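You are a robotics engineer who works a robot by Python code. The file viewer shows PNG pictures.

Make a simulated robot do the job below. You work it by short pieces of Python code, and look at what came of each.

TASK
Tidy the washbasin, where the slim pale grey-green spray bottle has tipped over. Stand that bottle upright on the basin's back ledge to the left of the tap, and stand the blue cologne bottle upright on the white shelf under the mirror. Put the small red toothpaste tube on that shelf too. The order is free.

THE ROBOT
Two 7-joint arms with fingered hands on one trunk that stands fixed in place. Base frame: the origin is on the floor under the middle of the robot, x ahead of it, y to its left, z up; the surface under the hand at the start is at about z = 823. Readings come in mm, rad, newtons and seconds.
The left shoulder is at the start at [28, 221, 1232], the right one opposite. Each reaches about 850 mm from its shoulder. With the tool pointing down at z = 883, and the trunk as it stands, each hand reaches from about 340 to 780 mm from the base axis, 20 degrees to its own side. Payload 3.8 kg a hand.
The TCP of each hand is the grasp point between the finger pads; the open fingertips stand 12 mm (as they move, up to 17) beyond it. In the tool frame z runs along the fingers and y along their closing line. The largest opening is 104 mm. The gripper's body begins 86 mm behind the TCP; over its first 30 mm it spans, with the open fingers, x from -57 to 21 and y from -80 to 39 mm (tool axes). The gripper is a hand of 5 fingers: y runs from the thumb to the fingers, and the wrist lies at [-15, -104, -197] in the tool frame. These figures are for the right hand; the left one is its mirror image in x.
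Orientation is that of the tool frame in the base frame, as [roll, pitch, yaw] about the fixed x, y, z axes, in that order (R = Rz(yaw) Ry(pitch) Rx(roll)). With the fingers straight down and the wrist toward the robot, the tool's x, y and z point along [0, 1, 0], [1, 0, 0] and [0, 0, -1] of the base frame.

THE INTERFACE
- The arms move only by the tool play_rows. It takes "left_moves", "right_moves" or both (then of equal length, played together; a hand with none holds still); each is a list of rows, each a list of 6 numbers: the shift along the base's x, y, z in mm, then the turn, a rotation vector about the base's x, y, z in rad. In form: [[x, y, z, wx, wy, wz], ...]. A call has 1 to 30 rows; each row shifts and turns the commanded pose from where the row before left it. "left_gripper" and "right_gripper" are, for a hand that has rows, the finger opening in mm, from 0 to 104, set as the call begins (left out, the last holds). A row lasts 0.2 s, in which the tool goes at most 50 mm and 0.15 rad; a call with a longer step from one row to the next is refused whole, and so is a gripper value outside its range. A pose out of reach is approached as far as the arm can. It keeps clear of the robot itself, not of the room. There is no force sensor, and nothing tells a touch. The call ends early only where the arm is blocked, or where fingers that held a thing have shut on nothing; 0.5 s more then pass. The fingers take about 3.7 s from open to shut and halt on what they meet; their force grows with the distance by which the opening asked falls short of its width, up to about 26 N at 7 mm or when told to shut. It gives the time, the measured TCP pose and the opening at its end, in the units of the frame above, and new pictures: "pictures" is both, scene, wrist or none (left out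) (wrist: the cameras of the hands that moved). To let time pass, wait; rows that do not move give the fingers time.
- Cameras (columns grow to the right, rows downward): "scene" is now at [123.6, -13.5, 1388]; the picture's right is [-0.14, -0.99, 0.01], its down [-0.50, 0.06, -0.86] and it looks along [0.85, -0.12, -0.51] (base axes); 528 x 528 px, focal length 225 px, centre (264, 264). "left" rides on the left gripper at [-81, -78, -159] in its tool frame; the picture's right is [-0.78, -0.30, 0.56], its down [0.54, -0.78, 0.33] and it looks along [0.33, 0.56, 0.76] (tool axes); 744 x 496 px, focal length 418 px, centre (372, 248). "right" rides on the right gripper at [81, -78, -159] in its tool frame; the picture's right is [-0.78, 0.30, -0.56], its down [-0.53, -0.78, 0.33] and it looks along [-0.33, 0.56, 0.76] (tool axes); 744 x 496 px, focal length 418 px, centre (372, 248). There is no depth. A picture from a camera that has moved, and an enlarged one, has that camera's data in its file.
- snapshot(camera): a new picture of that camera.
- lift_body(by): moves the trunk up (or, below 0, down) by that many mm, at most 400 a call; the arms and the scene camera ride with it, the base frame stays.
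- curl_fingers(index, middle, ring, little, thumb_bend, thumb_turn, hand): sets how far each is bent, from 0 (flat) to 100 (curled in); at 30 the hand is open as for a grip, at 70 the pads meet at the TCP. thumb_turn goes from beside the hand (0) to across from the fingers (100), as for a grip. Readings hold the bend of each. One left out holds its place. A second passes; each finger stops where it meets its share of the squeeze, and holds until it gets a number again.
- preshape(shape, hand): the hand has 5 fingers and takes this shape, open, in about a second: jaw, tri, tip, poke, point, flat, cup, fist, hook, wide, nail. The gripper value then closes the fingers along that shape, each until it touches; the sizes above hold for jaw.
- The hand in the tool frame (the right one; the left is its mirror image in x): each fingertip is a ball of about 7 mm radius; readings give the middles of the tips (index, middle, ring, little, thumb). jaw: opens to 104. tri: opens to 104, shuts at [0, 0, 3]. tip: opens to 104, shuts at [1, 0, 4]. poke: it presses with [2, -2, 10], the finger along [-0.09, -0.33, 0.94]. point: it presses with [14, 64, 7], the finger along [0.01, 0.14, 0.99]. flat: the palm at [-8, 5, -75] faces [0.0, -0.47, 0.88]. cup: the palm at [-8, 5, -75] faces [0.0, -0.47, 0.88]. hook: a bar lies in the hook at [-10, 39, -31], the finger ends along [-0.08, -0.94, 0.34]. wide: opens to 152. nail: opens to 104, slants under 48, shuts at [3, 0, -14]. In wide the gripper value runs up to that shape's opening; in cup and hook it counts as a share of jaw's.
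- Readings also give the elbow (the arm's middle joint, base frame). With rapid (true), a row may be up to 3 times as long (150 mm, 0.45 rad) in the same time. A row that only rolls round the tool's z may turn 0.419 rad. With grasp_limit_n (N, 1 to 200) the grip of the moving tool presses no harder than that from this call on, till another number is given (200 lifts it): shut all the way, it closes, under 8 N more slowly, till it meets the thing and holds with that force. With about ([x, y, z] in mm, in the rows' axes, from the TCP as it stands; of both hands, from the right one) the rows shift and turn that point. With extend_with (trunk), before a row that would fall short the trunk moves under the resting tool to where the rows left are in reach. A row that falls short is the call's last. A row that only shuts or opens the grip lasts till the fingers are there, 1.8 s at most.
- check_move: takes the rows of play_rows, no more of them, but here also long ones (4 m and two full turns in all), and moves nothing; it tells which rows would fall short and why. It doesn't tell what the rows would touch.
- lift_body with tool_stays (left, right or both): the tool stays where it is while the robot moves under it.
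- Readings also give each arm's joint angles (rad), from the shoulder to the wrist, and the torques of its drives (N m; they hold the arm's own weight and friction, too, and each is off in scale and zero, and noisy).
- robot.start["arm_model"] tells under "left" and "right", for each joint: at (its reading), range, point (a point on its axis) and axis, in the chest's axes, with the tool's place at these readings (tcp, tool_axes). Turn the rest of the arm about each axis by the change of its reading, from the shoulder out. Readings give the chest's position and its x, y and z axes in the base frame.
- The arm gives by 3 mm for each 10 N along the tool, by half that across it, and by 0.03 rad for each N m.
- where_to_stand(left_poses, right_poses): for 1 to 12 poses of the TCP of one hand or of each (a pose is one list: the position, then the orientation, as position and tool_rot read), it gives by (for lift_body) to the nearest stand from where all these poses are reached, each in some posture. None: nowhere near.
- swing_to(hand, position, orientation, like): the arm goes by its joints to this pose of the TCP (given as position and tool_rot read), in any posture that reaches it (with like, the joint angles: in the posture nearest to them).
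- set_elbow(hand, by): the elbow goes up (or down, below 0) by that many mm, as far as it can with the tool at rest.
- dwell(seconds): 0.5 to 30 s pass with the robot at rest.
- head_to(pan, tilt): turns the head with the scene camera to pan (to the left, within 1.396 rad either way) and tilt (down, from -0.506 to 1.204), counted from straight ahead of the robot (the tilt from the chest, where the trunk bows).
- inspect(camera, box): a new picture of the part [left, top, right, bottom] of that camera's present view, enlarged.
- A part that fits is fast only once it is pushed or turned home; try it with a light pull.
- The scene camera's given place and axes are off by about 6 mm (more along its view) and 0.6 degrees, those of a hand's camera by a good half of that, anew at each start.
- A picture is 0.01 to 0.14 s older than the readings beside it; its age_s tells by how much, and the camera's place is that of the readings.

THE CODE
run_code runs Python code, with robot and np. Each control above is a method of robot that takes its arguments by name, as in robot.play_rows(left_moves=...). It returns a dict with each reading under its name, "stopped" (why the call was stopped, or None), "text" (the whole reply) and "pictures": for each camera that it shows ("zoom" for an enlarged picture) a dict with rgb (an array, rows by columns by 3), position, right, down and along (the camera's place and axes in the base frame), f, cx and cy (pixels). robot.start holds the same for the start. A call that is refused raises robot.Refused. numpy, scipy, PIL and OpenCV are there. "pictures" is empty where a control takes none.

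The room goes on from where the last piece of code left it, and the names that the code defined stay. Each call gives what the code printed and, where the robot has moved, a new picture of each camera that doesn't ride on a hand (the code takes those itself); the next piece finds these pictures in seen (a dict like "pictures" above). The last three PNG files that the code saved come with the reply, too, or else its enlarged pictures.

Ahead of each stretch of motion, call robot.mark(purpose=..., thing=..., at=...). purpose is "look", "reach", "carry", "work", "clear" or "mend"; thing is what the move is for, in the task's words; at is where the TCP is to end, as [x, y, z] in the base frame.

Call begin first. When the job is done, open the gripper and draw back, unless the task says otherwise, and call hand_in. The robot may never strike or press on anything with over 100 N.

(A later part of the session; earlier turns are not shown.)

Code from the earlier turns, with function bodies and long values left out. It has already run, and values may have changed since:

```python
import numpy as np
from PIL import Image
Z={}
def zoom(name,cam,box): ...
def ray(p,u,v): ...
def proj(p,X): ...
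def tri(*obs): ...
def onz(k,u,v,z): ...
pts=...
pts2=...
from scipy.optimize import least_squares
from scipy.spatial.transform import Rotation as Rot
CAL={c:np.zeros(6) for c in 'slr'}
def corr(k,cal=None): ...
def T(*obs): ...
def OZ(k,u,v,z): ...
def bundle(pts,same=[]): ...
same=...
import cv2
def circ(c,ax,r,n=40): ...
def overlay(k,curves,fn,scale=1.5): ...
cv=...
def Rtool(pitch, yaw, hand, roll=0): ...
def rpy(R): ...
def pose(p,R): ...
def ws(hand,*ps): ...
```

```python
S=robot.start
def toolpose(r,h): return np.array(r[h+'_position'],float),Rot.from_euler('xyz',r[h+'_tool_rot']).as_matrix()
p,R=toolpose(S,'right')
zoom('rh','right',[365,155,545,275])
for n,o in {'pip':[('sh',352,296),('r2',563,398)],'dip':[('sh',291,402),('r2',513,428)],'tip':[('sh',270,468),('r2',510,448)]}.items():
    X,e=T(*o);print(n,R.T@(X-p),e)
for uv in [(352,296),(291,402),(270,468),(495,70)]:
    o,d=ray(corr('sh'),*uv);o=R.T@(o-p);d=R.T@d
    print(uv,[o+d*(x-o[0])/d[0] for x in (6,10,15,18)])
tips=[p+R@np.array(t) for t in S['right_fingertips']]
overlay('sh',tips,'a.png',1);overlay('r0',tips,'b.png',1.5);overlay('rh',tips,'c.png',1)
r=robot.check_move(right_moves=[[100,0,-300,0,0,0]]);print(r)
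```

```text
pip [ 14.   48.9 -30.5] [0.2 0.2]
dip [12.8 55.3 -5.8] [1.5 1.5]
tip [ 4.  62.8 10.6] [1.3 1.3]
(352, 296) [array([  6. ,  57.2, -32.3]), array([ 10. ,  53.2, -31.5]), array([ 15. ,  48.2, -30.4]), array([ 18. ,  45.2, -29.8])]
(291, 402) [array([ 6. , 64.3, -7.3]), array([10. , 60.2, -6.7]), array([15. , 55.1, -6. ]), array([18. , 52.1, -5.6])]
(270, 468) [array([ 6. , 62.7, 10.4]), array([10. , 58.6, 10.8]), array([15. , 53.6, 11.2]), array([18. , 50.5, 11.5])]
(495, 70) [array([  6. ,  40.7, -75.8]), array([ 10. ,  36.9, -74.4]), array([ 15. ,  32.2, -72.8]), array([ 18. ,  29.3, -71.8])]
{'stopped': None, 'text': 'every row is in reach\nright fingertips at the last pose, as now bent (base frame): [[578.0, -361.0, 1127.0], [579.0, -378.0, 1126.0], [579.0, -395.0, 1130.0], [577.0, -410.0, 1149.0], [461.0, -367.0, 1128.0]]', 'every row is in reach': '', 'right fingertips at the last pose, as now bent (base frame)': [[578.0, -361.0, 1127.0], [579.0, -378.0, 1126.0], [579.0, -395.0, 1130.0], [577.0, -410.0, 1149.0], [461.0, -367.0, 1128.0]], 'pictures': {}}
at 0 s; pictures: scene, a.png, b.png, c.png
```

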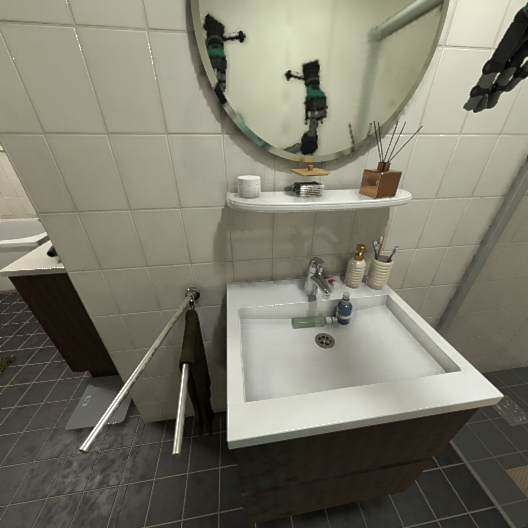

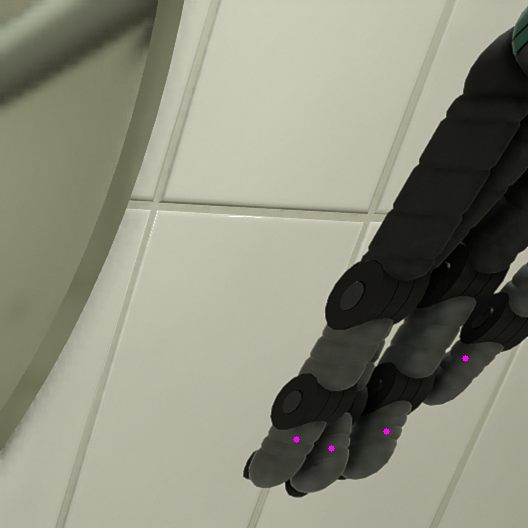

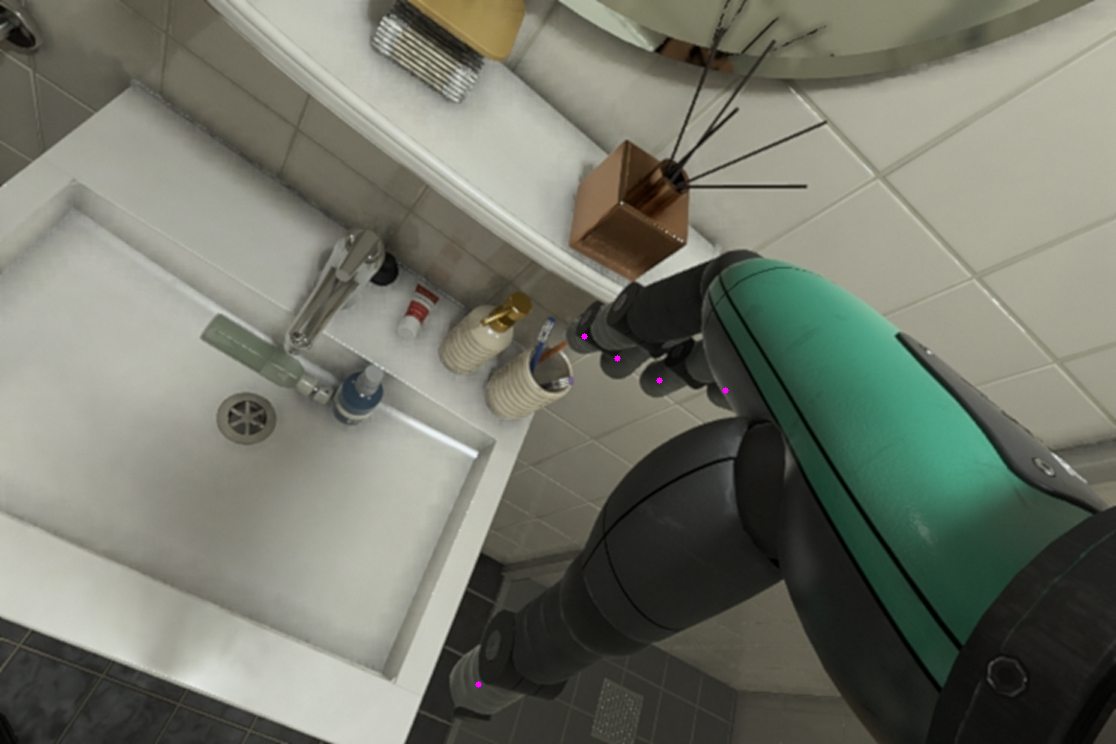

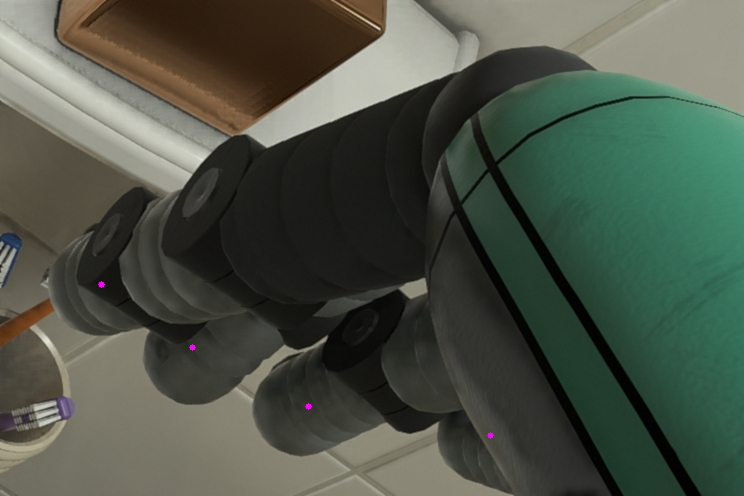

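```python
AM=S['arm_model']
def rv(ax,a):
    K=np.array([[0,-ax[2],ax[1]],[ax[2],0,-ax[0]],[-ax[1],ax[0],0]]);return np.eye(3)+np.sin(a)*K+(1-np.cos(a))*K@K
def orth(R):
    U,_,Vt=np.linalg.svd(R);return U@Vt
MM={h:dict(at=np.array(m['at']),rng=np.array(m['range']),pt=np.array(m['point']),ax=np.array([np.array(a)/np.linalg.norm(a) for a in m['axis']]),tcp=np.array(m['tcp']),R=orth(np.array(m['tool_axes']).T)) for h,m in AM.items()}
def chest(r): return np.array(r['chest position'],float),orth(np.array(r['chest axes']).T)
def fk(q,ch,h='right'):
    m=MM[h];R=ch[1].copy();t=ch[0].copy();P=[];A=[]
    for i in range(7):
        P.append(R@m['pt'][i]+t);A.append(R@m['ax'][i])
        Ri=rv(m['ax'][i],q[i]-m['at'][i]);t=t+R@(m['pt'][i]-Ri@m['pt'][i]);R=R@Ri
    return R@m['tcp']+t,R@m['R'],np.array(P),np.array(A)
def ik(p,R,q0,ch,h='right',it=80):
    q=np.array(q0,float);rng=MM[h]['rng']
    for _ in range(it):
        pp,RR,P,A=fk(q,ch,h)
        e=np.r_[(p-pp)/300,Rot.from_matrix(R@RR.T).as_rotvec()]
        if np.linalg.norm(e)<1e-4: break
        J=np.r_[np.cross(A,pp-P).T/300,A.T]
        for _ in range(3):
            dq=J.T@np.linalg.solve(J@J.T+1e-3*np.eye(6),e)
            bad=((q<=rng[:,0])&(dq<0))|((q>=rng[:,1])&(dq>0))
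            if not bad.any(): break
            J[:,bad]=0
        dq*=min(1,0.3/max(np.abs(dq).max(),1e-9));q=np.clip(q+dq,rng[:,0],rng[:,1])
    return q,np.linalg.norm(e)
Rdown=np.array([[0,1,0],[1,0,0],[0,0,-1.]]).T
def RX(a): return Rot.from_euler('x',a,degrees=True).as_matrix()
def RY(a): return Rot.from_euler('y',a,degrees=True).as_matrix()
def RZ(a): return Rot.from_euler('z',a,degrees=True).as_matrix()
Rsp=RX(27)@RY(-12)@Rdown
print(Rsp.T*100)
key={'col pick':([672,-366,865],Rtool(22,5,'right')),'col place':([765,-340,1277],Rtool(22,0,'right')),
'colP pick':([672,-366,860],Rtool(22,-10,'right',180)),'colP place':([765,-340,1272],Rtool(22,-20,'right',180)),
'sp pick':([665,-273,827],Rsp),'sp place':([765,-140,965],RZ(55)@RX(-90)@Rsp),
'tube pick':([770,-375,893],Rtool(35,-10,'right',180)),'tube place':([750,-140,1238],Rtool(35,-10,'right',180))}
rs=np.random.RandomState(0)
ch0=chest(S)
for n,(p,R) in key.items():
    print(n,ws('right',(p,R)),'wrist',np.array(p)+R@[-15,-104,-197])
    ch=(ch0[0]+[0,0,-100 if 'tube' not in n else (-200 if 'pick' in n else 0)],ch0[1]);sol=[]
    for i in range(40):
        q,e=ik(np.array(p,float),R,rs.uniform(*MM['right']['rng'].T),ch)
        if e<1e-3: sol.append(q)
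    sol.sort(key=lambda q:q[2])
    for q in sol[::max(1,len(sol)//8)]: print('   ',np.round(q,2).tolist(),'sum %.2f'%(q[4]+q[6]),fk(q,ch)[2][3])
```

```text
[[  0.   89.1  45.4]
 [ 97.8  -9.4  18.5]
 [ 20.8  44.4 -87.2]]
col pick by: -100.0 wrist [ 475.4 -278.8  924.9]
    [1.84, 0.65, -2.56, 1.49, -2.86, 1.1, 0.54] sum -2.32 [ 269.3 -386.  1158.5]
    [1.4, 0.89, -1.86, 1.49, 0.02, -1.15, -2.99] sum -2.97 [ 226.  -430.8 1077.4]
    [1.39, 0.9, -1.83, 1.49, 0.01, -1.15, -3.0] sum -2.99 [ 224.6 -431.3 1074.6]
    [0.93, 0.88, -1.2, 1.49, -0.18, -1.13, 3.0] sum 2.82 [ 193.5 -428.5 1006.7]
    [0.87, 0.86, -1.11, 1.49, -0.21, -1.12, 2.96] sum 2.75 [ 189.2 -425.6  996.6]
    [0.63, 0.73, -0.72, 1.49, 2.8, 1.07, -0.39] sum 2.41 [ 170.5 -401.2  949.3]
    [0.41, 0.31, -0.15, 1.49, 2.55, 0.88, -0.84] sum 1.71 [ 150.1 -306.2  879.2]
    [0.48, -0.24, 0.42, 1.49, 2.39, 0.56, -1.43] sum 0.96 [ 169.3 -164.2  881.4]
    [0.52, -0.32, 0.51, 1.49, -0.75, -0.5, 1.6] sum 0.85 [ 176.1 -144.6  890.7]
    [0.54, -0.34, 0.55, 1.49, 2.4, 0.48, -1.59] sum 0.81 [ 179.  -137.2  895. ]
    [0.58, -0.4, 0.63, 1.49, -0.73, -0.44, 1.45] sum 0.73 [ 185.2 -123.4  904.5]
    [1.84, -0.36, 2.56, 1.49, -2.39, 0.59, 1.61] sum -0.78 [ 305.3 -132.3 1166.5]
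col place by: 0.0 wrist [ 576.7 -236.  1336.9]
    [2.21, 0.44, -2.07, 0.89, 0.96, -1.12, 2.56] sum 3.52 [ 266.1 -323.2 1269.7]
    [2.06, 0.49, -1.72, 0.88, 0.71, -1.22, 2.47] sum 3.18 [ 277.  -332.6 1239.9]
    [1.81, 0.46, -1.18, 0.88, -2.82, 1.31, -0.85] sum -3.67 [ 294.8 -326.9 1192.8]
    [1.56, 0.22, -0.41, 0.88, 2.84, 1.32, -1.16] sum 1.68 [ 316.3 -274.9 1139. ]
    [1.52, 0.06, -0.07, 0.88, 2.55, 1.25, -1.3] sum 1.25 [ 320.8 -238.  1129.4]
    [1.56, -0.16, 0.39, 0.88, 2.13, 1.1, -1.45] sum 0.68 [ 318.9 -184.7 1138.2]
    [1.59, -0.23, 0.54, 0.88, 2.0, 1.05, -1.49] sum 0.51 [ 316.4 -169.9 1145.9]
    [1.75, -0.38, 1.01, 0.89, -1.54, -0.86, 1.6] sum 0.06 [ 304.7 -136.4 1179.5]
    [2.37, -0.26, 2.53, 0.88, 2.86, -0.52, 2.27] sum 5.13 [ 256.5 -163.6 1306.7]
    [2.37, -0.26, 2.53, 0.88, 2.86, -0.52, 2.27] sum 5.13 [ 256.4 -163.9 1306.9]
    [2.38, -0.24, 2.56, 0.88, 2.81, -0.52, 2.3] sum 5.11 [ 255.7 -166.4 1308.6]
colP pick by: -200.0 wrist [ 479.6 -437.7  947.7]
    [1.73, 1.0, -2.33, 1.28, 0.99, 0.43, -0.62] sum 0.37 [ 205.4 -454.9 1130. ]
    [1.46, 1.08, -1.88, 1.28, 0.51, 0.33, -0.34] sum 0.18 [ 185.8 -465.8 1094.8]
    [1.01, 1.08, -1.22, 1.28, -0.33, 0.32, 0.26] sum -0.07 [ 165.8 -465.3 1045.1]
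    [0.77, 1.01, -0.85, 1.28, 2.34, -0.38, -2.58] sum -0.23 [ 156.9 -456.3 1012.7]
    [0.6, 0.88, -0.51, 1.28, -1.18, 0.5, 0.75] sum -0.43 [ 151.2 -437.7  976.9]
    [-1.15, 2.47, 0.16, 1.28, 1.61, 0.75, -0.78] sum 0.84 [ 254.7 -399.5 1185.6]
    [-1.15, 2.47, 0.16, 1.28, -1.53, -0.75, 2.37] sum 0.83 [ 254.5 -399.9 1185.6]
    [0.6, 0.13, 0.51, 1.28, -2.18, 1.17, 0.65] sum -1.52 [ 197.6 -274.7  898.7]
    [1.04, -0.23, 1.27, 1.28, -2.86, 1.47, 0.23] sum -2.63 [ 274.1 -182.1  977.4]
    [1.46, -0.23, 1.89, 1.28, -0.23, -1.48, 3.0] sum 2.77 [ 312.8 -183.  1073.4]
colP place by: 0.0 wrist [ 563.1 -377.2 1359.7]
    [1.96, 0.63, -1.36, 0.71, -1.36, 0.8, 1.49] sum 0.12 [ 265.4 -370.4 1218.1]
    [1.88, 0.61, -1.17, 0.71, 1.62, -0.86, -1.65] sum -0.03 [ 271.2 -367.2 1206.7]
    [1.75, 0.53, -0.73, 0.71, 1.26, -0.98, -1.67] sum -0.41 [ 285.4 -352.  1183.9]
    [1.67, 0.42, -0.38, 0.71, 0.97, -1.08, -1.72] sum -0.75 [ 296.9 -331.7 1170.6]
    [1.65, 0.33, -0.13, 0.71, -2.39, 1.15, 1.36] sum -1.03 [ 304.5 -313.1 1165.7]
    [1.74, 0.03, 0.69, 0.71, 0.01, -1.25, -2.07] sum -2.05 [ 315.2 -248.4 1184.8]
    [-0.88, 2.57, 0.93, 0.71, -0.52, 0.61, 1.27] sum 0.76 [ 246.2 -360.4 1270.1]
    [-0.91, 2.55, 1.02, 0.71, 2.52, -0.63, -1.83] sum 0.69 [ 247.6 -363.4 1264.8]
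    [-1.12, 2.5, 1.6, 0.71, 1.93, -0.76, -1.68] sum 0.26 [ 260.5 -371.6 1228.8]
    [2.35, 0.05, 2.51, 0.71, 1.51, 0.85, 0.64] sum 2.15 [ 263.  -252.5 1304.7]
sp pick by: -200.0 wrist [ 522.3 -364.   972.6]
    [1.88, 0.72, -2.57, 1.25, 0.92, 0.12, 1.7] sum 2.63 [ 257.5 -400.9 1165.7]
    [1.86, 0.74, -2.51, 1.25, -2.43, -0.1, -1.27] sum -3.70 [ 254.2 -405.8 1160.2]
    [1.85, 0.75, -2.49, 1.25, 0.62, 0.1, 1.96] sum 2.57 [ 253.1 -407.5 1158.2]
    [1.75, 0.83, -2.28, 1.25, -0.57, 0.09, 3.0] sum 2.43 [ 242.4 -421.4 1137.4]
    [1.64, 0.88, -2.09, 1.25, -1.1, 0.15, -2.87] sum -3.96 [ 234.2 -429.5 1119.3]
    [0.74, 0.7, -0.53, 1.25, 1.1, -0.73, 0.28] sum 1.38 [ 194.2 -396.9  965.9]
    [0.81, -0.16, 0.7, 1.25, 0.23, -1.23, -0.44] sum -0.22 [ 242.6 -193.8  934. ]
    [1.24, -0.39, 1.44, 1.25, 2.86, 1.22, 2.25] sum 5.11 [ 289.1 -137.7 1027.8]
    [1.81, -0.18, 2.41, 1.25, 2.27, 0.92, 1.75] sum 4.02 [ 317.8 -188.7 1162.7]
    [1.88, -0.09, 2.56, 1.25, 2.17, 0.84, 1.67] sum 3.84 [ 317.1 -211.  1180.3]
sp place by: -200.0 wrist [ 563.9 -173.4 1056. ]
    [1.97, 0.35, -2.44, 1.22, -0.09, -0.31, 1.2] sum 1.11 [ 299.9 -304.2 1204.4]
    [1.61, 0.55, -1.77, 1.22, -2.77, 0.36, -3.0] sum -5.76 [ 292.  -348.5 1121.1]
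    [1.61, 0.55, -1.77, 1.22, -2.77, 0.37, -3.0] sum -5.77 [ 292.  -348.6 1120.5]
    [1.54, 0.56, -1.65, 1.22, 0.42, -0.39, -0.0] sum 0.42 [ 289.9 -350.5 1105.2]
    [1.36, 0.55, -1.35, 1.22, -2.66, 0.45, 2.84] sum 0.18 [ 284.4 -348.2 1067.4]
    [1.04, 0.38, -0.76, 1.22, 0.48, -0.59, -0.84] sum -0.35 [ 270.8 -311.4  994.3]
    [0.9, 0.17, -0.39, 1.22, -2.74, 0.69, 1.97] sum -0.77 [ 261.2 -260.8  958.6]
    [0.86, -0.25, 0.19, 1.22, 0.2, -0.8, -1.72] sum -1.52 [ 251.  -154.2  953.7]
tube pick by: -300.0 wrist [ 601.5 -450.9 1018.3]
    [1.81, 0.53, -2.52, 0.44, -2.78, -0.82, -2.54] sum -5.31 [ 288.8 -353.4 1055.3]
    [1.8, 0.54, -2.45, 0.44, -2.85, -0.81, -2.52] sum -5.37 [ 288.1 -355.1 1053.6]
    [1.57, 0.61, -1.43, 0.44, 2.38, -0.86, -2.28] sum 0.10 [ 283.2 -365.5 1021.3]
    [1.51, 0.6, -1.17, 0.44, -1.02, 0.9, 0.9] sum -0.12 [ 283.9 -363.3 1012.4]
    [1.49, 0.59, -1.09, 0.44, -1.09, 0.91, 0.91] sum -0.18 [ 284.2 -362.4 1010.1]
    [1.41, 0.54, -0.69, 0.44, 1.67, -0.98, -2.2] sum -0.54 [ 286.9 -354.9  998. ]
    [1.36, 0.41, -0.08, 0.44, 1.1, -1.1, -2.23] sum -1.13 [ 294.2 -335.9  987.3]
    [1.54, 0.16, 1.3, 0.44, -0.23, -1.22, -2.51] sum -2.74 [ 311.4 -294.6 1014.2]
    [1.68, 0.16, 1.87, 0.44, 2.36, 1.16, 0.52] sum 2.88 [ 311.8 -295.2 1037.3]
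    [1.82, 0.26, 2.56, 0.44, 1.67, 1.02, 0.45] sum 2.12 [ 305.7 -311.7 1059.1]
tube place by: 0.0 wrist [ 581.5 -215.9 1363.3]
    [2.28, 0.36, -2.46, 1.03, -0.2, 0.41, 1.36] sum 1.16 [ 264.8 -305.8 1383. ]
    [2.23, 0.41, -2.33, 1.03, -0.44, 0.43, 1.5] sum 1.06 [ 267.7 -317.  1371.3]
    [2.19, 0.44, -2.24, 1.03, 2.55, -0.45, -1.56] sum 0.99 [ 269.8 -323.6 1362.9]
    [2.19, 0.44, -2.24, 1.03, -0.59, 0.45, 1.59] sum 0.99 [ 269.8 -323.6 1362.8]
    [1.85, 0.54, -1.54, 1.03, -1.4, 0.7, 1.87] sum 0.48 [ 287.3 -345.5 1290.1]
    [1.74, 0.53, -1.33, 1.03, 1.58, -0.78, -1.26] sum 0.32 [ 292.5 -342.9 1268. ]
    [1.42, 0.32, -0.61, 1.03, -2.11, 1.08, 1.78] sum -0.33 [ 308.9 -298.4 1197.4]
    [1.33, -0.12, 0.18, 1.03, 0.34, -1.34, -1.7] sum -1.35 [ 313.7 -191.4 1172.8]
    [1.33, -0.13, 0.2, 1.03, 0.32, -1.35, -1.71] sum -1.38 [ 313.5 -188.5 1173.5]
    [1.35, -0.21, 0.34, 1.03, 0.2, -1.37, -1.78] sum -1.58 [ 311.9 -169.3 1179.7]
    [1.37, -0.26, 0.44, 1.03, 0.12, -1.37, -1.83] sum -1.71 [ 310.5 -157.8 1185.2]
    [1.38, -0.27, 0.45, 1.03, 0.1, -1.37, -1.84] sum -1.73 [ 310.1 -155.6 1186.4]
    [2.3, -0.36, 2.51, 1.03, 1.77, 0.89, 0.62] sum 2.39 [ 262.6 -136.  1386.1]
at 0 s; pictures: scene
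```

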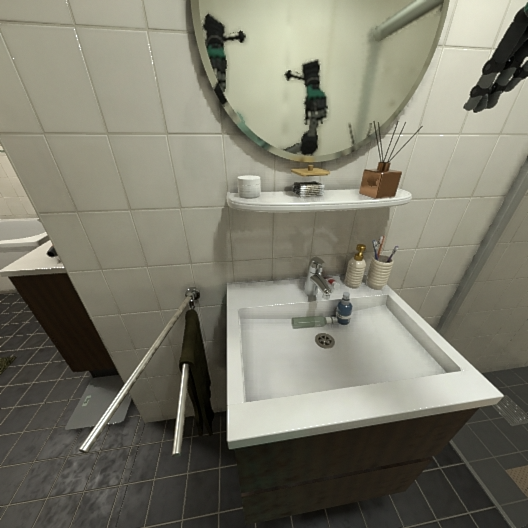

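```python
Rp=RY(-53)@Rdown
w=Rp@[-15,-104,-197]
for z in (700,800,900,1000,1100,1200,1300,1400):
    out=[]
    for x in (520,560,580,600,620,640,660,700,740):
        out.append(ws('right',(np.array([x,-221,z])-w,Rp)).replace('by: ',''))
    print(z,out)
print(ws('right',key['col pick'],key['col place']))
print(ws('right',key['col pick'],key['col place'],key['sp pick'],key['sp place']))
print(ws('right',key['tube pick'],key['tube place']))
print(ws('right',key['tube pick'],key['sp pick'],key['sp place']))
```

```text
700 ['-300.0', '-300.0', '-300.0', '-300.0', '-300.0', '-300.0', '-300.0', '-300.0', 'None']
800 ['-200.0', '-300.0', '-300.0', '-300.0', '-300.0', '-300.0', '-300.0', '-300.0', 'None']
900 ['-200.0', '-200.0', '-200.0', '-300.0', '-300.0', '-300.0', '-300.0', '-300.0', '-300.0']
1000 ['-100.0', '-200.0', '-200.0', '-200.0', '-300.0', '-300.0', '-300.0', '-300.0', 'None']
1100 ['-100.0', '-100.0', '-200.0', '-300.0', '-300.0', '-300.0', '-300.0', 'None', 'None']
1200 ['0.0', '-200.0', '-200.0', '-200.0', '-200.0', '-200.0', 'None', 'None', 'None']
1300 ['0.0', '0.0', '-100.0', '-100.0', '-100.0', 'None', 'None', 'None', 'None']
1400 ['100.0', '100.0', '100.0', '100.0', 'None', 'None', 'None', 'None', 'None']
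by: -100.0
by: -100.0
by: None
by: -300.0
at 0 s; pictures: scene
```

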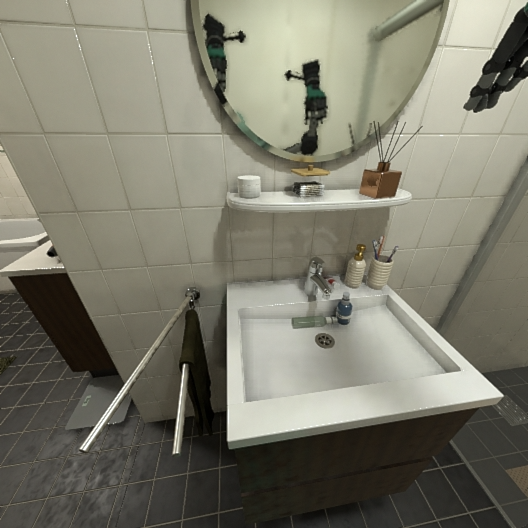

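```python
def seg(a,b,r0,r1=None,n=5):
    r1=r0 if r1 is None else r1
    return np.c_[np.linspace(a,b,n),np.linspace(r0,r1,n)]
def handmodel(w=104,fingers=(0,1)):
    s=w/104;H={}
    xs=[(10,6),(-10,-11),(-29,-28),(-47,-43)]
    for i,(xm,xt) in enumerate(xs):
        m=np.array([xm,26,-79. if i<3 else -86])
        if i in fingers:
            dz=[0,1,-3,-18][i]
            tip=np.array([xt,7+w/2,3.5+4*4*s*(1-s)+dz]);a=np.radians(-45+52*s);d=np.array([0,np.sin(a),np.cos(a)])
            pip=np.array([(xm+xt)/2,28+22*s,-28-3*s+dz*.6])
            H['f%d'%i]=np.r_[seg(m,pip,11,9),seg(pip,tip-9*d,9,8,3),seg(tip-9*d,tip+7*d,8,6.5,4)]
        else:
            pip=np.array([(xm+xt)/2,14,-32. if i<3 else -44])
            H['f%d'%i]=np.r_[seg(m,pip,11,9),seg(pip,pip+[0,-26,4],9,8,3)]
    H['palm']=np.concatenate([seg([x,20,-90],[x*.6-6,-55,-138],15,20,6) for x in (-43,-26,-10,7)])
    t=np.array([0,-8-w/2,3.]);a=np.radians(28-30*s);d=np.array([0,np.sin(a),np.cos(a)])
    H['thumb']=np.r_[seg([3,-32,-100],[2,-36-16*s,-58],20,14,4),seg([2,-36-16*s,-58],t-14*d,14,9,4),seg(t-14*d,t+7*d,9,7,4)]
    H['wrist']=seg([-15,-70,-152],[-15,-104,-197],34,45,3)
    H['cam']=np.r_[seg([15,-78,-162],[81,-80,-163],12,12,5),[[83,-82,-165,25]]]
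    return H
def box(P,lo,hi):
    lo=np.array(lo);hi=np.array(hi);q=np.abs(P-(lo+hi)/2)-(hi-lo)/2
    return np.linalg.norm(np.maximum(q,0),axis=1)+np.minimum(q.max(1),0)
def cap(P,a,b,r):
    a=np.array(a,float);b=np.array(b,float);t=np.clip((P-a)@(b-a)/((b-a)@(b-a)),0,1)
    return np.linalg.norm(P-a-np.outer(t,b-a),axis=1)-r
def cyl(P,a,b,r):
    a=np.array(a,float);b=np.array(b,float);L=np.linalg.norm(b-a);u=(b-a)/L;t=(P-a)@u
    q=np.c_[np.linalg.norm(P-a-np.outer(t,u),axis=1)-r,np.abs(t-L/2)-L/2]
    return np.linalg.norm(np.maximum(q,0),axis=1)+np.minimum(q.max(1),0)
def floor(P):
    z=801+42*((P[:,1]+277)/270)**2+np.clip(600-P[:,0],0,200)*0.1
    return np.maximum(P[:,2]-np.minimum(z,865),box(P,[333,-586,300],[855,31,875]))
ENV={'wall':lambda P:853-P[:,0],'mirror':lambda P:cyl(P,[825,-275,1700],[855,-275,1700],400),
'ledge':lambda P:box(P,[705,-586,700],[855,31,875]),'rimF':lambda P:box(P,[333,-586,300],[403,31,875]),
'rimL':lambda P:box(P,[333,-7,700],[855,31,875]),'rimR':lambda P:box(P,[333,-586,700],[855,-547,875]),'floor':floor,
'tap':lambda P:cap(P,[770,-276,875],[755,-276,1005],27),'lever':lambda P:cap(P,[755,-276,1020],[695,-276,1031],12),
'spout':lambda P:np.minimum(cap(P,[745,-276,950],[643,-276,960],16),cyl(P,[640,-276,939],[640,-276,960],11)),
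'soap':lambda P:np.minimum(cyl(P,[790,-449,875],[790,-449,992],31),np.minimum(cap(P,[790,-449,990],[790,-449,1035],14),cap(P,[790,-449,1035],[745,-435,1032],6))),
'cup':lambda P:cyl(P,[770,-537,875],[770,-537,1070],42),
'shelf':lambda P:box(P,[692,-552,1195],[855,2,1226]),'jar':lambda P:cyl(P,[801,-61,1220],[801,-61,1274],31),
'swab':lambda P:box(P,[750,-285,1220],[835,-186,1292]),'diff':lambda P:np.minimum(box(P,[722,-482,1220],[800,-400,1292]),cap(P,[762,-440,1330],[762,-440,1400],45)),
'towel':lambda P:np.minimum(cap(P,[350,138,823],[850,138,823],25),cap(P,[400,340,823],[850,160,823],10)),
'col':lambda P:np.minimum(cyl(P,[672,-368,808],[672,-364,886],24.5),cyl(P,[672,-364,886],[672,-362,927],12.5)),
'spray':lambda P:np.minimum(cyl(P,[666.6,-186,822],[666,-296,819.5],18),cyl(P,[666,-296,819.5],[666,-343,818.5],11.5)),
'tube':lambda P:cyl(P,[763,-374.5,888],[847,-375,877],13.5)}
def clear(p,R,H,q=None,ch=None,skip=(),top=4):
    W={k:np.c_[v[:,:3]@R.T+p,v[:,3]] for k,v in H.items()}
    if q is not None:
        P=fk(q,ch)[2];W['fore']=seg(P[5],P[3],45,55,8);W['upper']=seg(P[3],P[1],55,60,6)
    out=[]
    names=sum([[k]*len(v) for k,v in W.items()],[]);A=np.concatenate(list(W.values()))
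    for e,f in ENV.items():
        if e in skip: continue
        d=f(A[:,:3])-A[:,3];i=d.argmin();out.append((round(float(d[i]),1),e,names[i]))
    return sorted(out)[:top]
ch=(ch0[0]+[0,0,-120],ch0[1])
q0=np.array(S['right_joint angles'])
Rc=Rtool(24,5,'right');pc=np.array([669,-365.5,863.])
qg,e=ik(pc,Rc,[0.55,0.6,-0.55,1.49,-0.4,-1.05,2.6],ch);print(qg.round(2).tolist(),e,clear(pc,Rc,handmodel(75),qg,ch,top=6))
for pre in ([560,-376,960],[520,-380,1000]):
    q1,e=ik(np.array(pre,float),Rc,qg,ch);print(q1.round(2).tolist(),e)
    for t in np.linspace(0,1,11):
        q=q0+(q1-q0)*t;p,R,P,_=fk(q,ch);print(p,P[5],P[3],clear(p,R,handmodel(104),q,ch,top=2))
```

```text
[0.55, 0.65, -0.52, 1.55, -0.34, -1.08, 2.55] 1.4605254020182125e-05 [(-2.9, 'rimF', 'fore'), (9.0, 'col', 'f2'), (10.8, 'ledge', 'f0'), (22.3, 'spray', 'thumb'), (23.1, 'floor', 'f3'), (52.4, 'spout', 'thumb')]
[0.28, 0.97, -0.29, 2.13, -0.1, -1.36, 2.5] 4.949311350648327e-06
[ 419.1 -366.9 1310.5] [ 314.6 -381.8 1507.7] [ 165.2 -455.4 1223.6] [(218.7, 'shelf', 'f1'), (237.6, 'diff', 'f1')]
[ 483.  -273.1 1300.5] [ 357.4 -364.6 1461.4] [ 183.5 -455.2 1196.7] [(155.6, 'shelf', 'f1'), (199.7, 'swab', 'f0')]
[ 516.9 -192.4 1313. ] [ 391.  -349.4 1410.6] [ 196.5 -455.1 1166.7] [(127.6, 'shelf', 'f1'), (167.1, 'swab', 'f0')]
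[ 536.7 -149.  1338.9] [ 415.4 -336.1 1357.2] [ 203.7 -455.1 1134.7] [(125.4, 'shelf', 'f1'), (158.8, 'swab', 'f0')]
[ 558.6 -149.2 1356.7] [ 430.7 -324.6 1302.8] [ 204.8 -455.2 1101.8] [(123.7, 'shelf', 'f0'), (159.7, 'swab', 'f0')]
[ 587.5 -180.3 1345.7] [ 437.3 -315.  1249. ] [ 199.6 -455.3 1069.3] [(118.6, 'shelf', 'f0'), (148.7, 'swab', 'f0')]
[ 615.4 -222.3 1299.8] [ 435.8 -307.  1196.9] [ 188.4 -455.6 1038.2] [(87.9, 'shelf', 'thumb'), (119.0, 'swab', 'thumb')]
[ 632.1 -262.  1228.1] [ 426.9 -300.6 1147.8] [ 171.4 -455.9 1009.7] [(50.1, 'shelf', 'thumb'), (95.1, 'swab', 'f0')]
[ 631.5 -298.3 1143.5] [ 411.6 -295.4 1102.6] [ 149.3 -456.2  984.9] [(25.9, 'shelf', 'f0'), (71.3, 'lever', 'thumb')]
[ 609.8 -335.8 1052.9] [ 390.7 -291.4 1062. ] [ 122.9 -456.6  964.8] [(48.8, 'spout', 'thumb'), (80.9, 'lever', 'thumb')]
[ 560. -376.  960.] [ 365.3 -288.3 1026.6] [  93.  -457.1  950. ] [(65.4, 'spout', 'thumb'), (85.6, 'rimF', 'palm')]
[0.15, 1.1, -0.11, 2.3, 0.03, -1.44, 2.51] 2.316294244230415e-06
[ 419.1 -366.9 1310.5] [ 314.6 -381.8 1507.7] [ 165.2 -455.4 1223.6] [(218.7, 'shelf', 'f1'), (237.6, 'diff', 'f1')]
[ 479.1 -272.1 1301.1] [ 353.2 -367.1 1459.7] [ 181.3 -457.7 1193.7] [(159.2, 'shelf', 'f1'), (203.5, 'swab', 'f0')]
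[ 506.3 -192.6 1317.3] [ 381.7 -354.3 1408.7] [ 191.  -460.1 1161.8] [(138.8, 'shelf', 'f1'), (177.8, 'swab', 'f0')]
[ 518.6 -153.7 1348.4] [ 400.4 -343.4 1356.5] [ 194.  -462.5 1129.1] [(146.0, 'shelf', 'f1'), (176.7, 'swab', 'f0')]
[ 534.4 -160.1 1370.6] [ 410.1 -334.  1304.9] [ 190.6 -465.  1097.1] [(151.7, 'shelf', 'f0'), (182.3, 'swab', 'f0')]
[ 558.4 -196.3 1362.7] [ 411.3 -325.9 1255.1] [ 180.9 -467.6 1067.1] [(153.1, 'shelf', 'f0'), (176.1, 'swab', 'f0')]
[ 582.7 -240.5 1319.5] [ 405.  -318.7 1208.4] [ 165.7 -470.1 1040.1] [(123.1, 'shelf', 'thumb'), (153.1, 'swab', 'thumb')]
[ 596.4 -279.5 1251.1] [ 392.3 -312.  1165.5] [ 145.9 -472.7 1017.3] [(83.3, 'shelf', 'thumb'), (131.4, 'swab', 'f0')]
[ 593.4 -312.8 1170.8] [ 374.  -305.6 1127.3] [ 122.3 -475.3  999.4] [(64.7, 'shelf', 'f0'), (115.2, 'diff', 'f1')]
[ 570.  -345.5 1085.6] [ 351.4 -299.1 1094.3] [  96.3 -477.8  987. ] [(100.8, 'spout', 'thumb'), (111.4, 'shelf', 'f0')]
[ 520. -380. 1000.] [ 325.3 -292.3 1066.6] [  68.9 -480.3  980.4] [(106.8, 'rimF', 'f3'), (108.7, 'spout', 'thumb')]
at 0 s; pictures: none, as the robot has not moved
```

```python
Rc=Rtool(30,5,'right');pc=np.array([668,-365.5,864.])
def show(r,h='right'):
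    global last
    last=r
    print('t',r['time'],'stopped',r['stopped'])
    for k in ('position','tool_rot','gripper_width','bend','fingertips','joint angles','joint torques','elbow'): print('  ',k,r[h+'_'+k])
    print('   chest',r['chest position'],r['chest axes'][0],'left',r['left_position'])
robot.mark(purpose='reach',thing='blue cologne bottle',at=pc.tolist())
show(robot.lift_body(by=-100))
ch=chest(last)
qg,e=ik(pc,Rc,[0.7,0.7,-0.72,1.49,-0.3,-1.05,2.65],ch);print(qg.round(2).tolist(),e,clear(pc,Rc,handmodel(75),qg,ch,top=6))
pre=np.array([520,-382,985.])
q1,e=ik(pre,Rc,qg,ch);print(q1.round(2).tolist(),e)
q0=np.array(last['right_joint angles'])
m=min(clear(*fk(q0+(q1-q0)*t,ch)[:2],handmodel(104),q0+(q1-q0)*t,ch)[0] for t in np.linspace(0,1,30));print(m)
assert m[0]>40 and e<1e-3
show(robot.preshape(shape='tri',hand='right'))
try:
    show(robot.swing_to(hand='right',position=pre.tolist(),orientation=rpy(Rc),like=q1.tolist()))
except robot.Refused as ex: print(ex)
def snap(name,cam,save=True):
    Z[name]=robot.snapshot(camera=cam)['pictures'][cam]
    if save: Image.fromarray(Z[name]['rgb']).save(name+'.png')
snap('r10','right');snap('l10','left')
```

```text
t 1.8 stopped None
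   position [419.1, -368.3, 1331.2]
   tool_rot [3.137, 0.0, 1.572]
   gripper_width 103.7
   bend [30.0, 30.0, 30.0, 30.0, 30.0, 97.0]
   fingertips [[5.9, 57.5, 3.0], [-10.8, 59.6, 4.9], [-28.2, 59.3, 0.3], [-43.7, 57.4, -18.6], [0.3, -58.9, 1.7]]
   joint angles [2.482, 1.075, -1.216, 1.449, -1.578, 2.012, -2.763]
   joint torques [7.92, -7.61, 3.17, -0.82, 0.04, -0.8, -0.01]
   elbow [169.8, -463.9, 1246.4]
   chest [16.6, 0.3, 1132.1] [0.9864, 0.0, -0.1644] left [428.2, -6.9, 1436.8]
[0.68, 0.8, -0.66, 1.66, -0.18, -1.2, 2.57] 9.514446426522261e-07 [(11.2, 'col', 'f2'), (11.9, 'ledge', 'f0'), (22.1, 'spray', 'thumb'), (25.0, 'rimF', 'fore'), (29.7, 'floor', 'f1'), (46.9, 'spout', 'thumb')]
[0.27, 1.49, -0.28, 2.36, 0.23, -1.43, 2.82] 6.90569083184444e-06
(42.4, 'shelf', 'f1')
t 2.7 stopped None
   position [419.3, -367.1, 1331.0]
   tool_rot [3.142, 0.0, 1.571]
   gripper_width 102.1
   bend [31.0, 30.0, 94.0, 93.0, 30.0, 97.0]
   fingertips [[9.0, 57.8, 2.9], [-9.7, 59.0, 4.7], [-25.1, -7.3, -52.9], [-36.2, -9.0, -56.8], [0.3, -58.9, 1.7]]
   joint angles [2.48, 1.077, -1.216, 1.449, -1.578, 2.012, -2.763]
   joint torques [8.12, -8.1, 3.28, -1.08, -0.03, -0.73, -0.08]
   elbow [169.8, -463.9, 1246.4]
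   chest [19.0, -1.0, 1132.6] [0.9863, 0.0, -0.165] left [429.9, -5.2, 1436.0]
t 8.8 stopped None
   position [520.3, -381.7, 984.1]
   tool_rot [3.137, -1.051, 0.091]
   gripper_width 102.1
   bend [31.0, 30.0, 95.0, 96.0, 30.0, 97.0]
   fingertips [[9.0, 57.8, 2.9], [-9.7, 59.0, 4.7], [-25.4, -6.8, -54.9], [-37.7, -8.8, -62.4], [0.7, -60.1, 1.7]]
   joint angles [0.283, 1.508, -0.304, 2.368, 0.222, -1.422, 2.838]
   joint torques [6.7, 8.62, 5.64, 0.84, -0.78, 0.0, -0.18]
   elbow [87.5, -509.9, 1104.7]
   chest [18.9, -1.1, 1132.7] [0.9863, 0.0, -0.1648] left [429.9, -5.3, 1435.7]
at 9 s; pictures: scene, r10.png, l10.png
```

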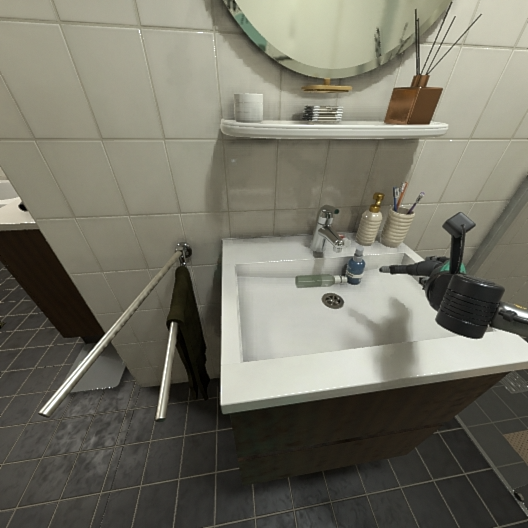

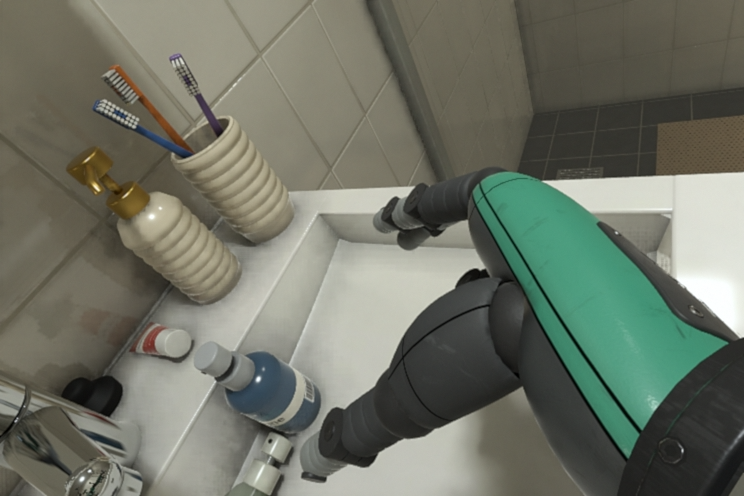

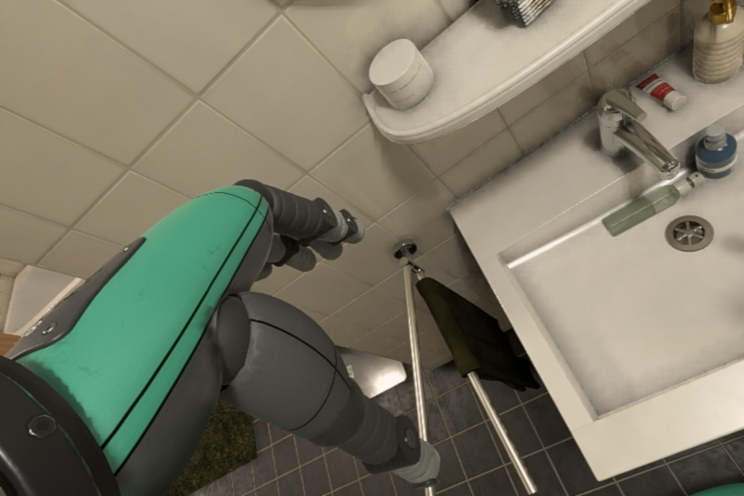

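```python
pre_r=last
zoom('r11','right',[50,296,350,496])
zoom('s11','scene',[288,210,376,298])
zoom('l11','left',[504,65,744,255])
zoom('s12','scene',[370,195,528,353])
XP={n:T(*o)[0] for n,o in pts.items()}
for k in ('r11','s11','l11'):
    print(k,Z[k]['rgb'].shape,{n:proj(corr(k),XP[n]).round(0).tolist() for n in list(pts)[:10]})
    Image.fromarray(Z[k]['rgb']).save(k+'.png')
```

```text
r11 (496, 744, 3) {'col top': [419.0, 153.0], 'spray nozzle': [575.0, 360.0], 'drain': [688.0, 659.0], 'tube cap face': [348.0, 123.0], 'tube crimp L': [227.0, 142.0], 'tube crimp R': [280.0, 70.0], 'spray bottom': [316.0, 927.0], 'spray dip end': [328.0, 904.0], 'lever tip': [-251.0, 288.0], 'spout top': [144.0, 465.0]}
s11 (528, 528, 3) {'col top': [433.0, 233.0], 'spray nozzle': [338.0, 405.0], 'drain': [268.0, 543.0], 'tube cap face': [357.0, 201.0], 'tube crimp L': [263.0, 151.0], 'tube crimp R': [318.0, 148.0], 'spray bottom': [52.0, 436.0], 'spray dip end': [63.0, 435.0], 'lever tip': [293.0, 13.0], 'spout top': [309.0, 198.0]}
l11 (496, 744, 3) {'col top': [666.0, 176.0], 'spray nozzle': [618.0, 295.0], 'drain': [598.0, 443.0], 'tube cap face': [573.0, 105.0], 'tube crimp L': [459.0, 62.0], 'tube crimp R': [511.0, 28.0], 'spray bottom': [387.0, 431.0], 'spray dip end': [395.0, 427.0], 'lever tip': [476.0, 143.0], 'spout top': [547.0, 269.0]}
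at 9 s; pictures: r11.png, s11.png, l11.png
```

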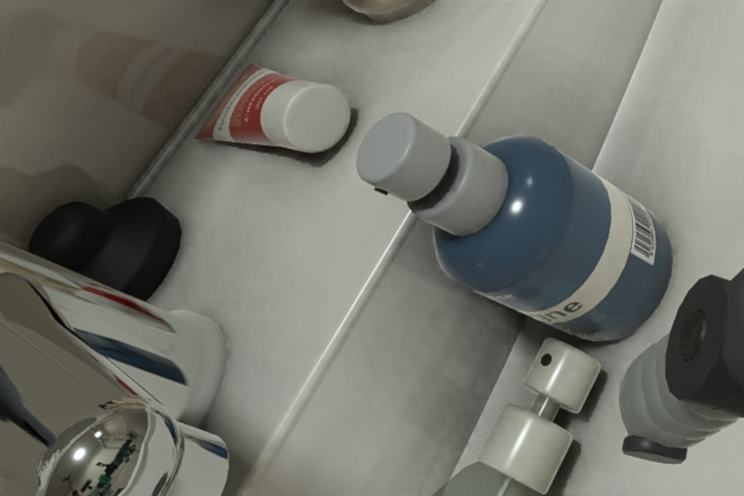

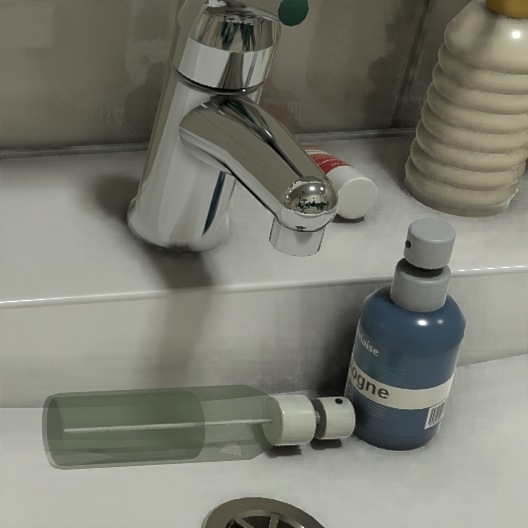

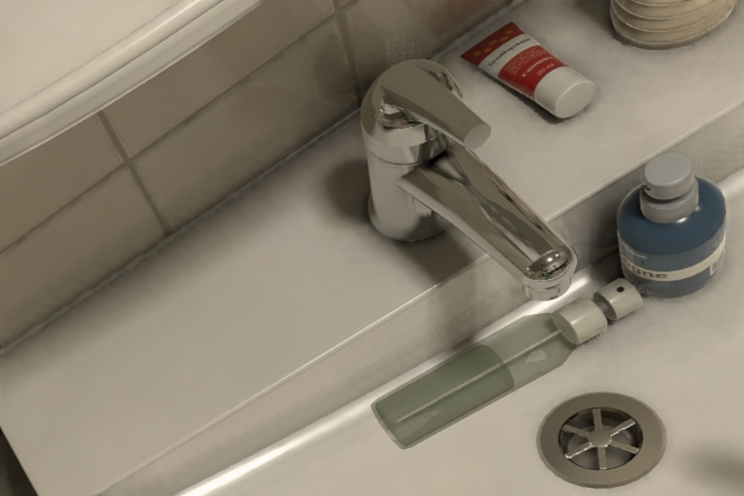

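```python
add={'col top':[('r11',387,148),('s11',432,230),('l11',668,168)],
'spray nozzle':[('r11',546,360),('s11',338,401),('l11',620,289)],
'drain':[('l11',599,438)],
'tube cap face':[('r11',317,118),('s11',357,198),('l11',575,99)],
'tube crimp L':[('r11',195,138),('l11',460,56)],
'tube crimp R':[('r11',250,64),('l11',513,22)],
'spray dip end':[('s11',63,430),('l11',396,421)],
'lever tip':[('s11',293,10),('l11',478,136)],
'bowl back R':[('r10',318,213)],
'bowl front R':[('r10',673,209)],
'basin back L':[('l10',447,209)],
'basin front L':[('l10',598,481)],
}
for k,v in add.items(): pts[k]=pts[k]+v
for k in ('spout top','swab front L bottom','swab front R bottom','bowl back L','spray bottom'): pts.pop(k,None)
PN={}
def gkey(k): return (k[0],)+tuple(np.round(Z[k]['position'],1))
def corr(k,cal=None,pn=None):
    cal=cal or CAL;pn=PN if pn is None else pn
    p=Z[k];c=cal[k[0]]+pn.get(gkey(k),0)
    R=orth(np.stack([p['right'],p['down'],p['along']],1))
    R2=R@Rot.from_rotvec(c[3:]).as_matrix()
    q=dict(p);q['position']=p['position']+R@c[:3];q['right'],q['down'],q['along']=R2.T
    return q
def bundle(pts,same=[]):
    names=list(pts);ks=sorted(set(o[0] for n in names for o in pts[n]));gs=sorted(set(gkey(k) for k in ks));n0=18+6*len(gs)
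    X0=np.array([T(*pts[n])[0] for n in names]);sc=np.array([1,1,1,1e-3,1e-3,1e-3])
    def un(x): return {c:x[6*i:6*i+6]*sc for i,c in enumerate('slr')},{g:x[18+6*i:24+6*i]*sc for i,g in enumerate(gs)}
    def f(x):
        cal,pn=un(x);X=x[n0:].reshape(-1,3);res=[]
        cc={k:corr(k,cal,pn) for k in ks}
        for n,P in zip(names,X):
            for k,u,v in pts[n]: res+=list((proj(cc[k],P)-[u,v])/1.2)
        res+=list(x[:6]/[3.5,3.5,6,7,7,7])+list(x[6:12]/[2.5,2.5,3.5,4,4,4])+list(x[12:18]/[2.5,2.5,3.5,4,4,4])
        res+=list((x[18:n0].reshape(-1,6)/[.5,.5,.5,2,2,2]).ravel())
        for ax,ns,s in same:
            v=np.array([X[names.index(n)][ax] for n in ns if n in names]);res+=list((v-v.mean())/s)
        return np.array(res)
    s=least_squares(f,np.r_[np.zeros(n0),X0.ravel()],loss='soft_l1',f_scale=2)
    cal,pn=un(s.x);CAL.update(cal);PN.update(pn)
    print(s.x[:n0].reshape(-1,6),s.cost)
    for n in names: XP[n]=T(*pts[n])[0];print(n,*T(*pts[n]))
bundle(pts,same)
Image.fromarray(Z['s12']['rgb']).save('a.png')
```

```text
[[-2.7 -4.2  4.5  3.3 -0.1  1.9]
 [ 1.4 -1.9 -2.   3.8  2.2 -3.6]
 [-0.2  0.6 -0.6  2.6 -3.2 -0.6]
 [ 0.1 -0.2 -0.   1.5  0.7 -1. ]
 [-0.   0.1  0.  -0.5 -0.1  0.1]
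 [-0.1 -0.  -0.1  0.7 -1.4 -0.2]
 [ 0.1  0.   0.1 -0.1  0.6  0.1]
 [-0.1 -0.1  0.1 -0.1 -0.7  0.7]
 [ 0.  -0.  -0.1  0.3  0.7 -0.5]] 14.003581645267387
col top [ 666.5 -358.4  942. ] [0.5 0.4 0.3 0.3 0.3 0.4]
spray nozzle [ 660.1 -332.4  846.7] [0.  0.2 0.4 0.4 0.  0.1]
drain [ 594.6 -275.   821.4] [0.2 0.3 0.1 0.2]
tube cap face [ 754.  -370.1  906.8] [0.3 0.4 0.  0.2 0.2 0. ]
tube crimp L [ 836.2 -353.   892.9] [0.5 0.2 0.3 0.1 0.2]
tube crimp R [ 835.6 -386.9  893.3] [0.7 0.1 0.3 0.  0.5]
spray dip end [ 659.3 -190.8  841.7] [0.5 1.  0.1 0.2 0.4]
lever tip [ 684.8 -274.3 1045.9] [0.4 0.4 0.1 0.2]
basin back L [843.9  27.7 892.7] [0.9 0.9 0.4 2. ]
basin front L [333.8  26.  889.9] [0.3 0.3 0.6]
bowl back R [ 701.1 -540.   893.2] [0.  0.6 0.6]
bowl front R [ 402.  -542.8  891.8] [0.5 1.2 0.7]
knob top [ 782.6 -233.7 1311.6] [0.2 0.2]
jar top [ 790.9  -62.7 1282.2] [0.1 0.1]
shelf L end [ 842.9   -2.7 1231.4] [0.4 0.4]
diff top FL [ 717.2 -410.1 1298.9] [0.4 0.4]
diff top BL [ 778.6 -394.3 1299.5] [0.1 0.1]
diff top FR [ 727.4 -474.9 1299.5] [0.1 0.1]
diff bot FL [ 711.9 -408.4 1234. ] [0.7 0.7]
towel bar end [350.  130.9 841.1] [0.1 0.1]
bowl front L [399.6  -8.9 891.6] [0.4 0.4]
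at 9 s; pictures: a.png
```

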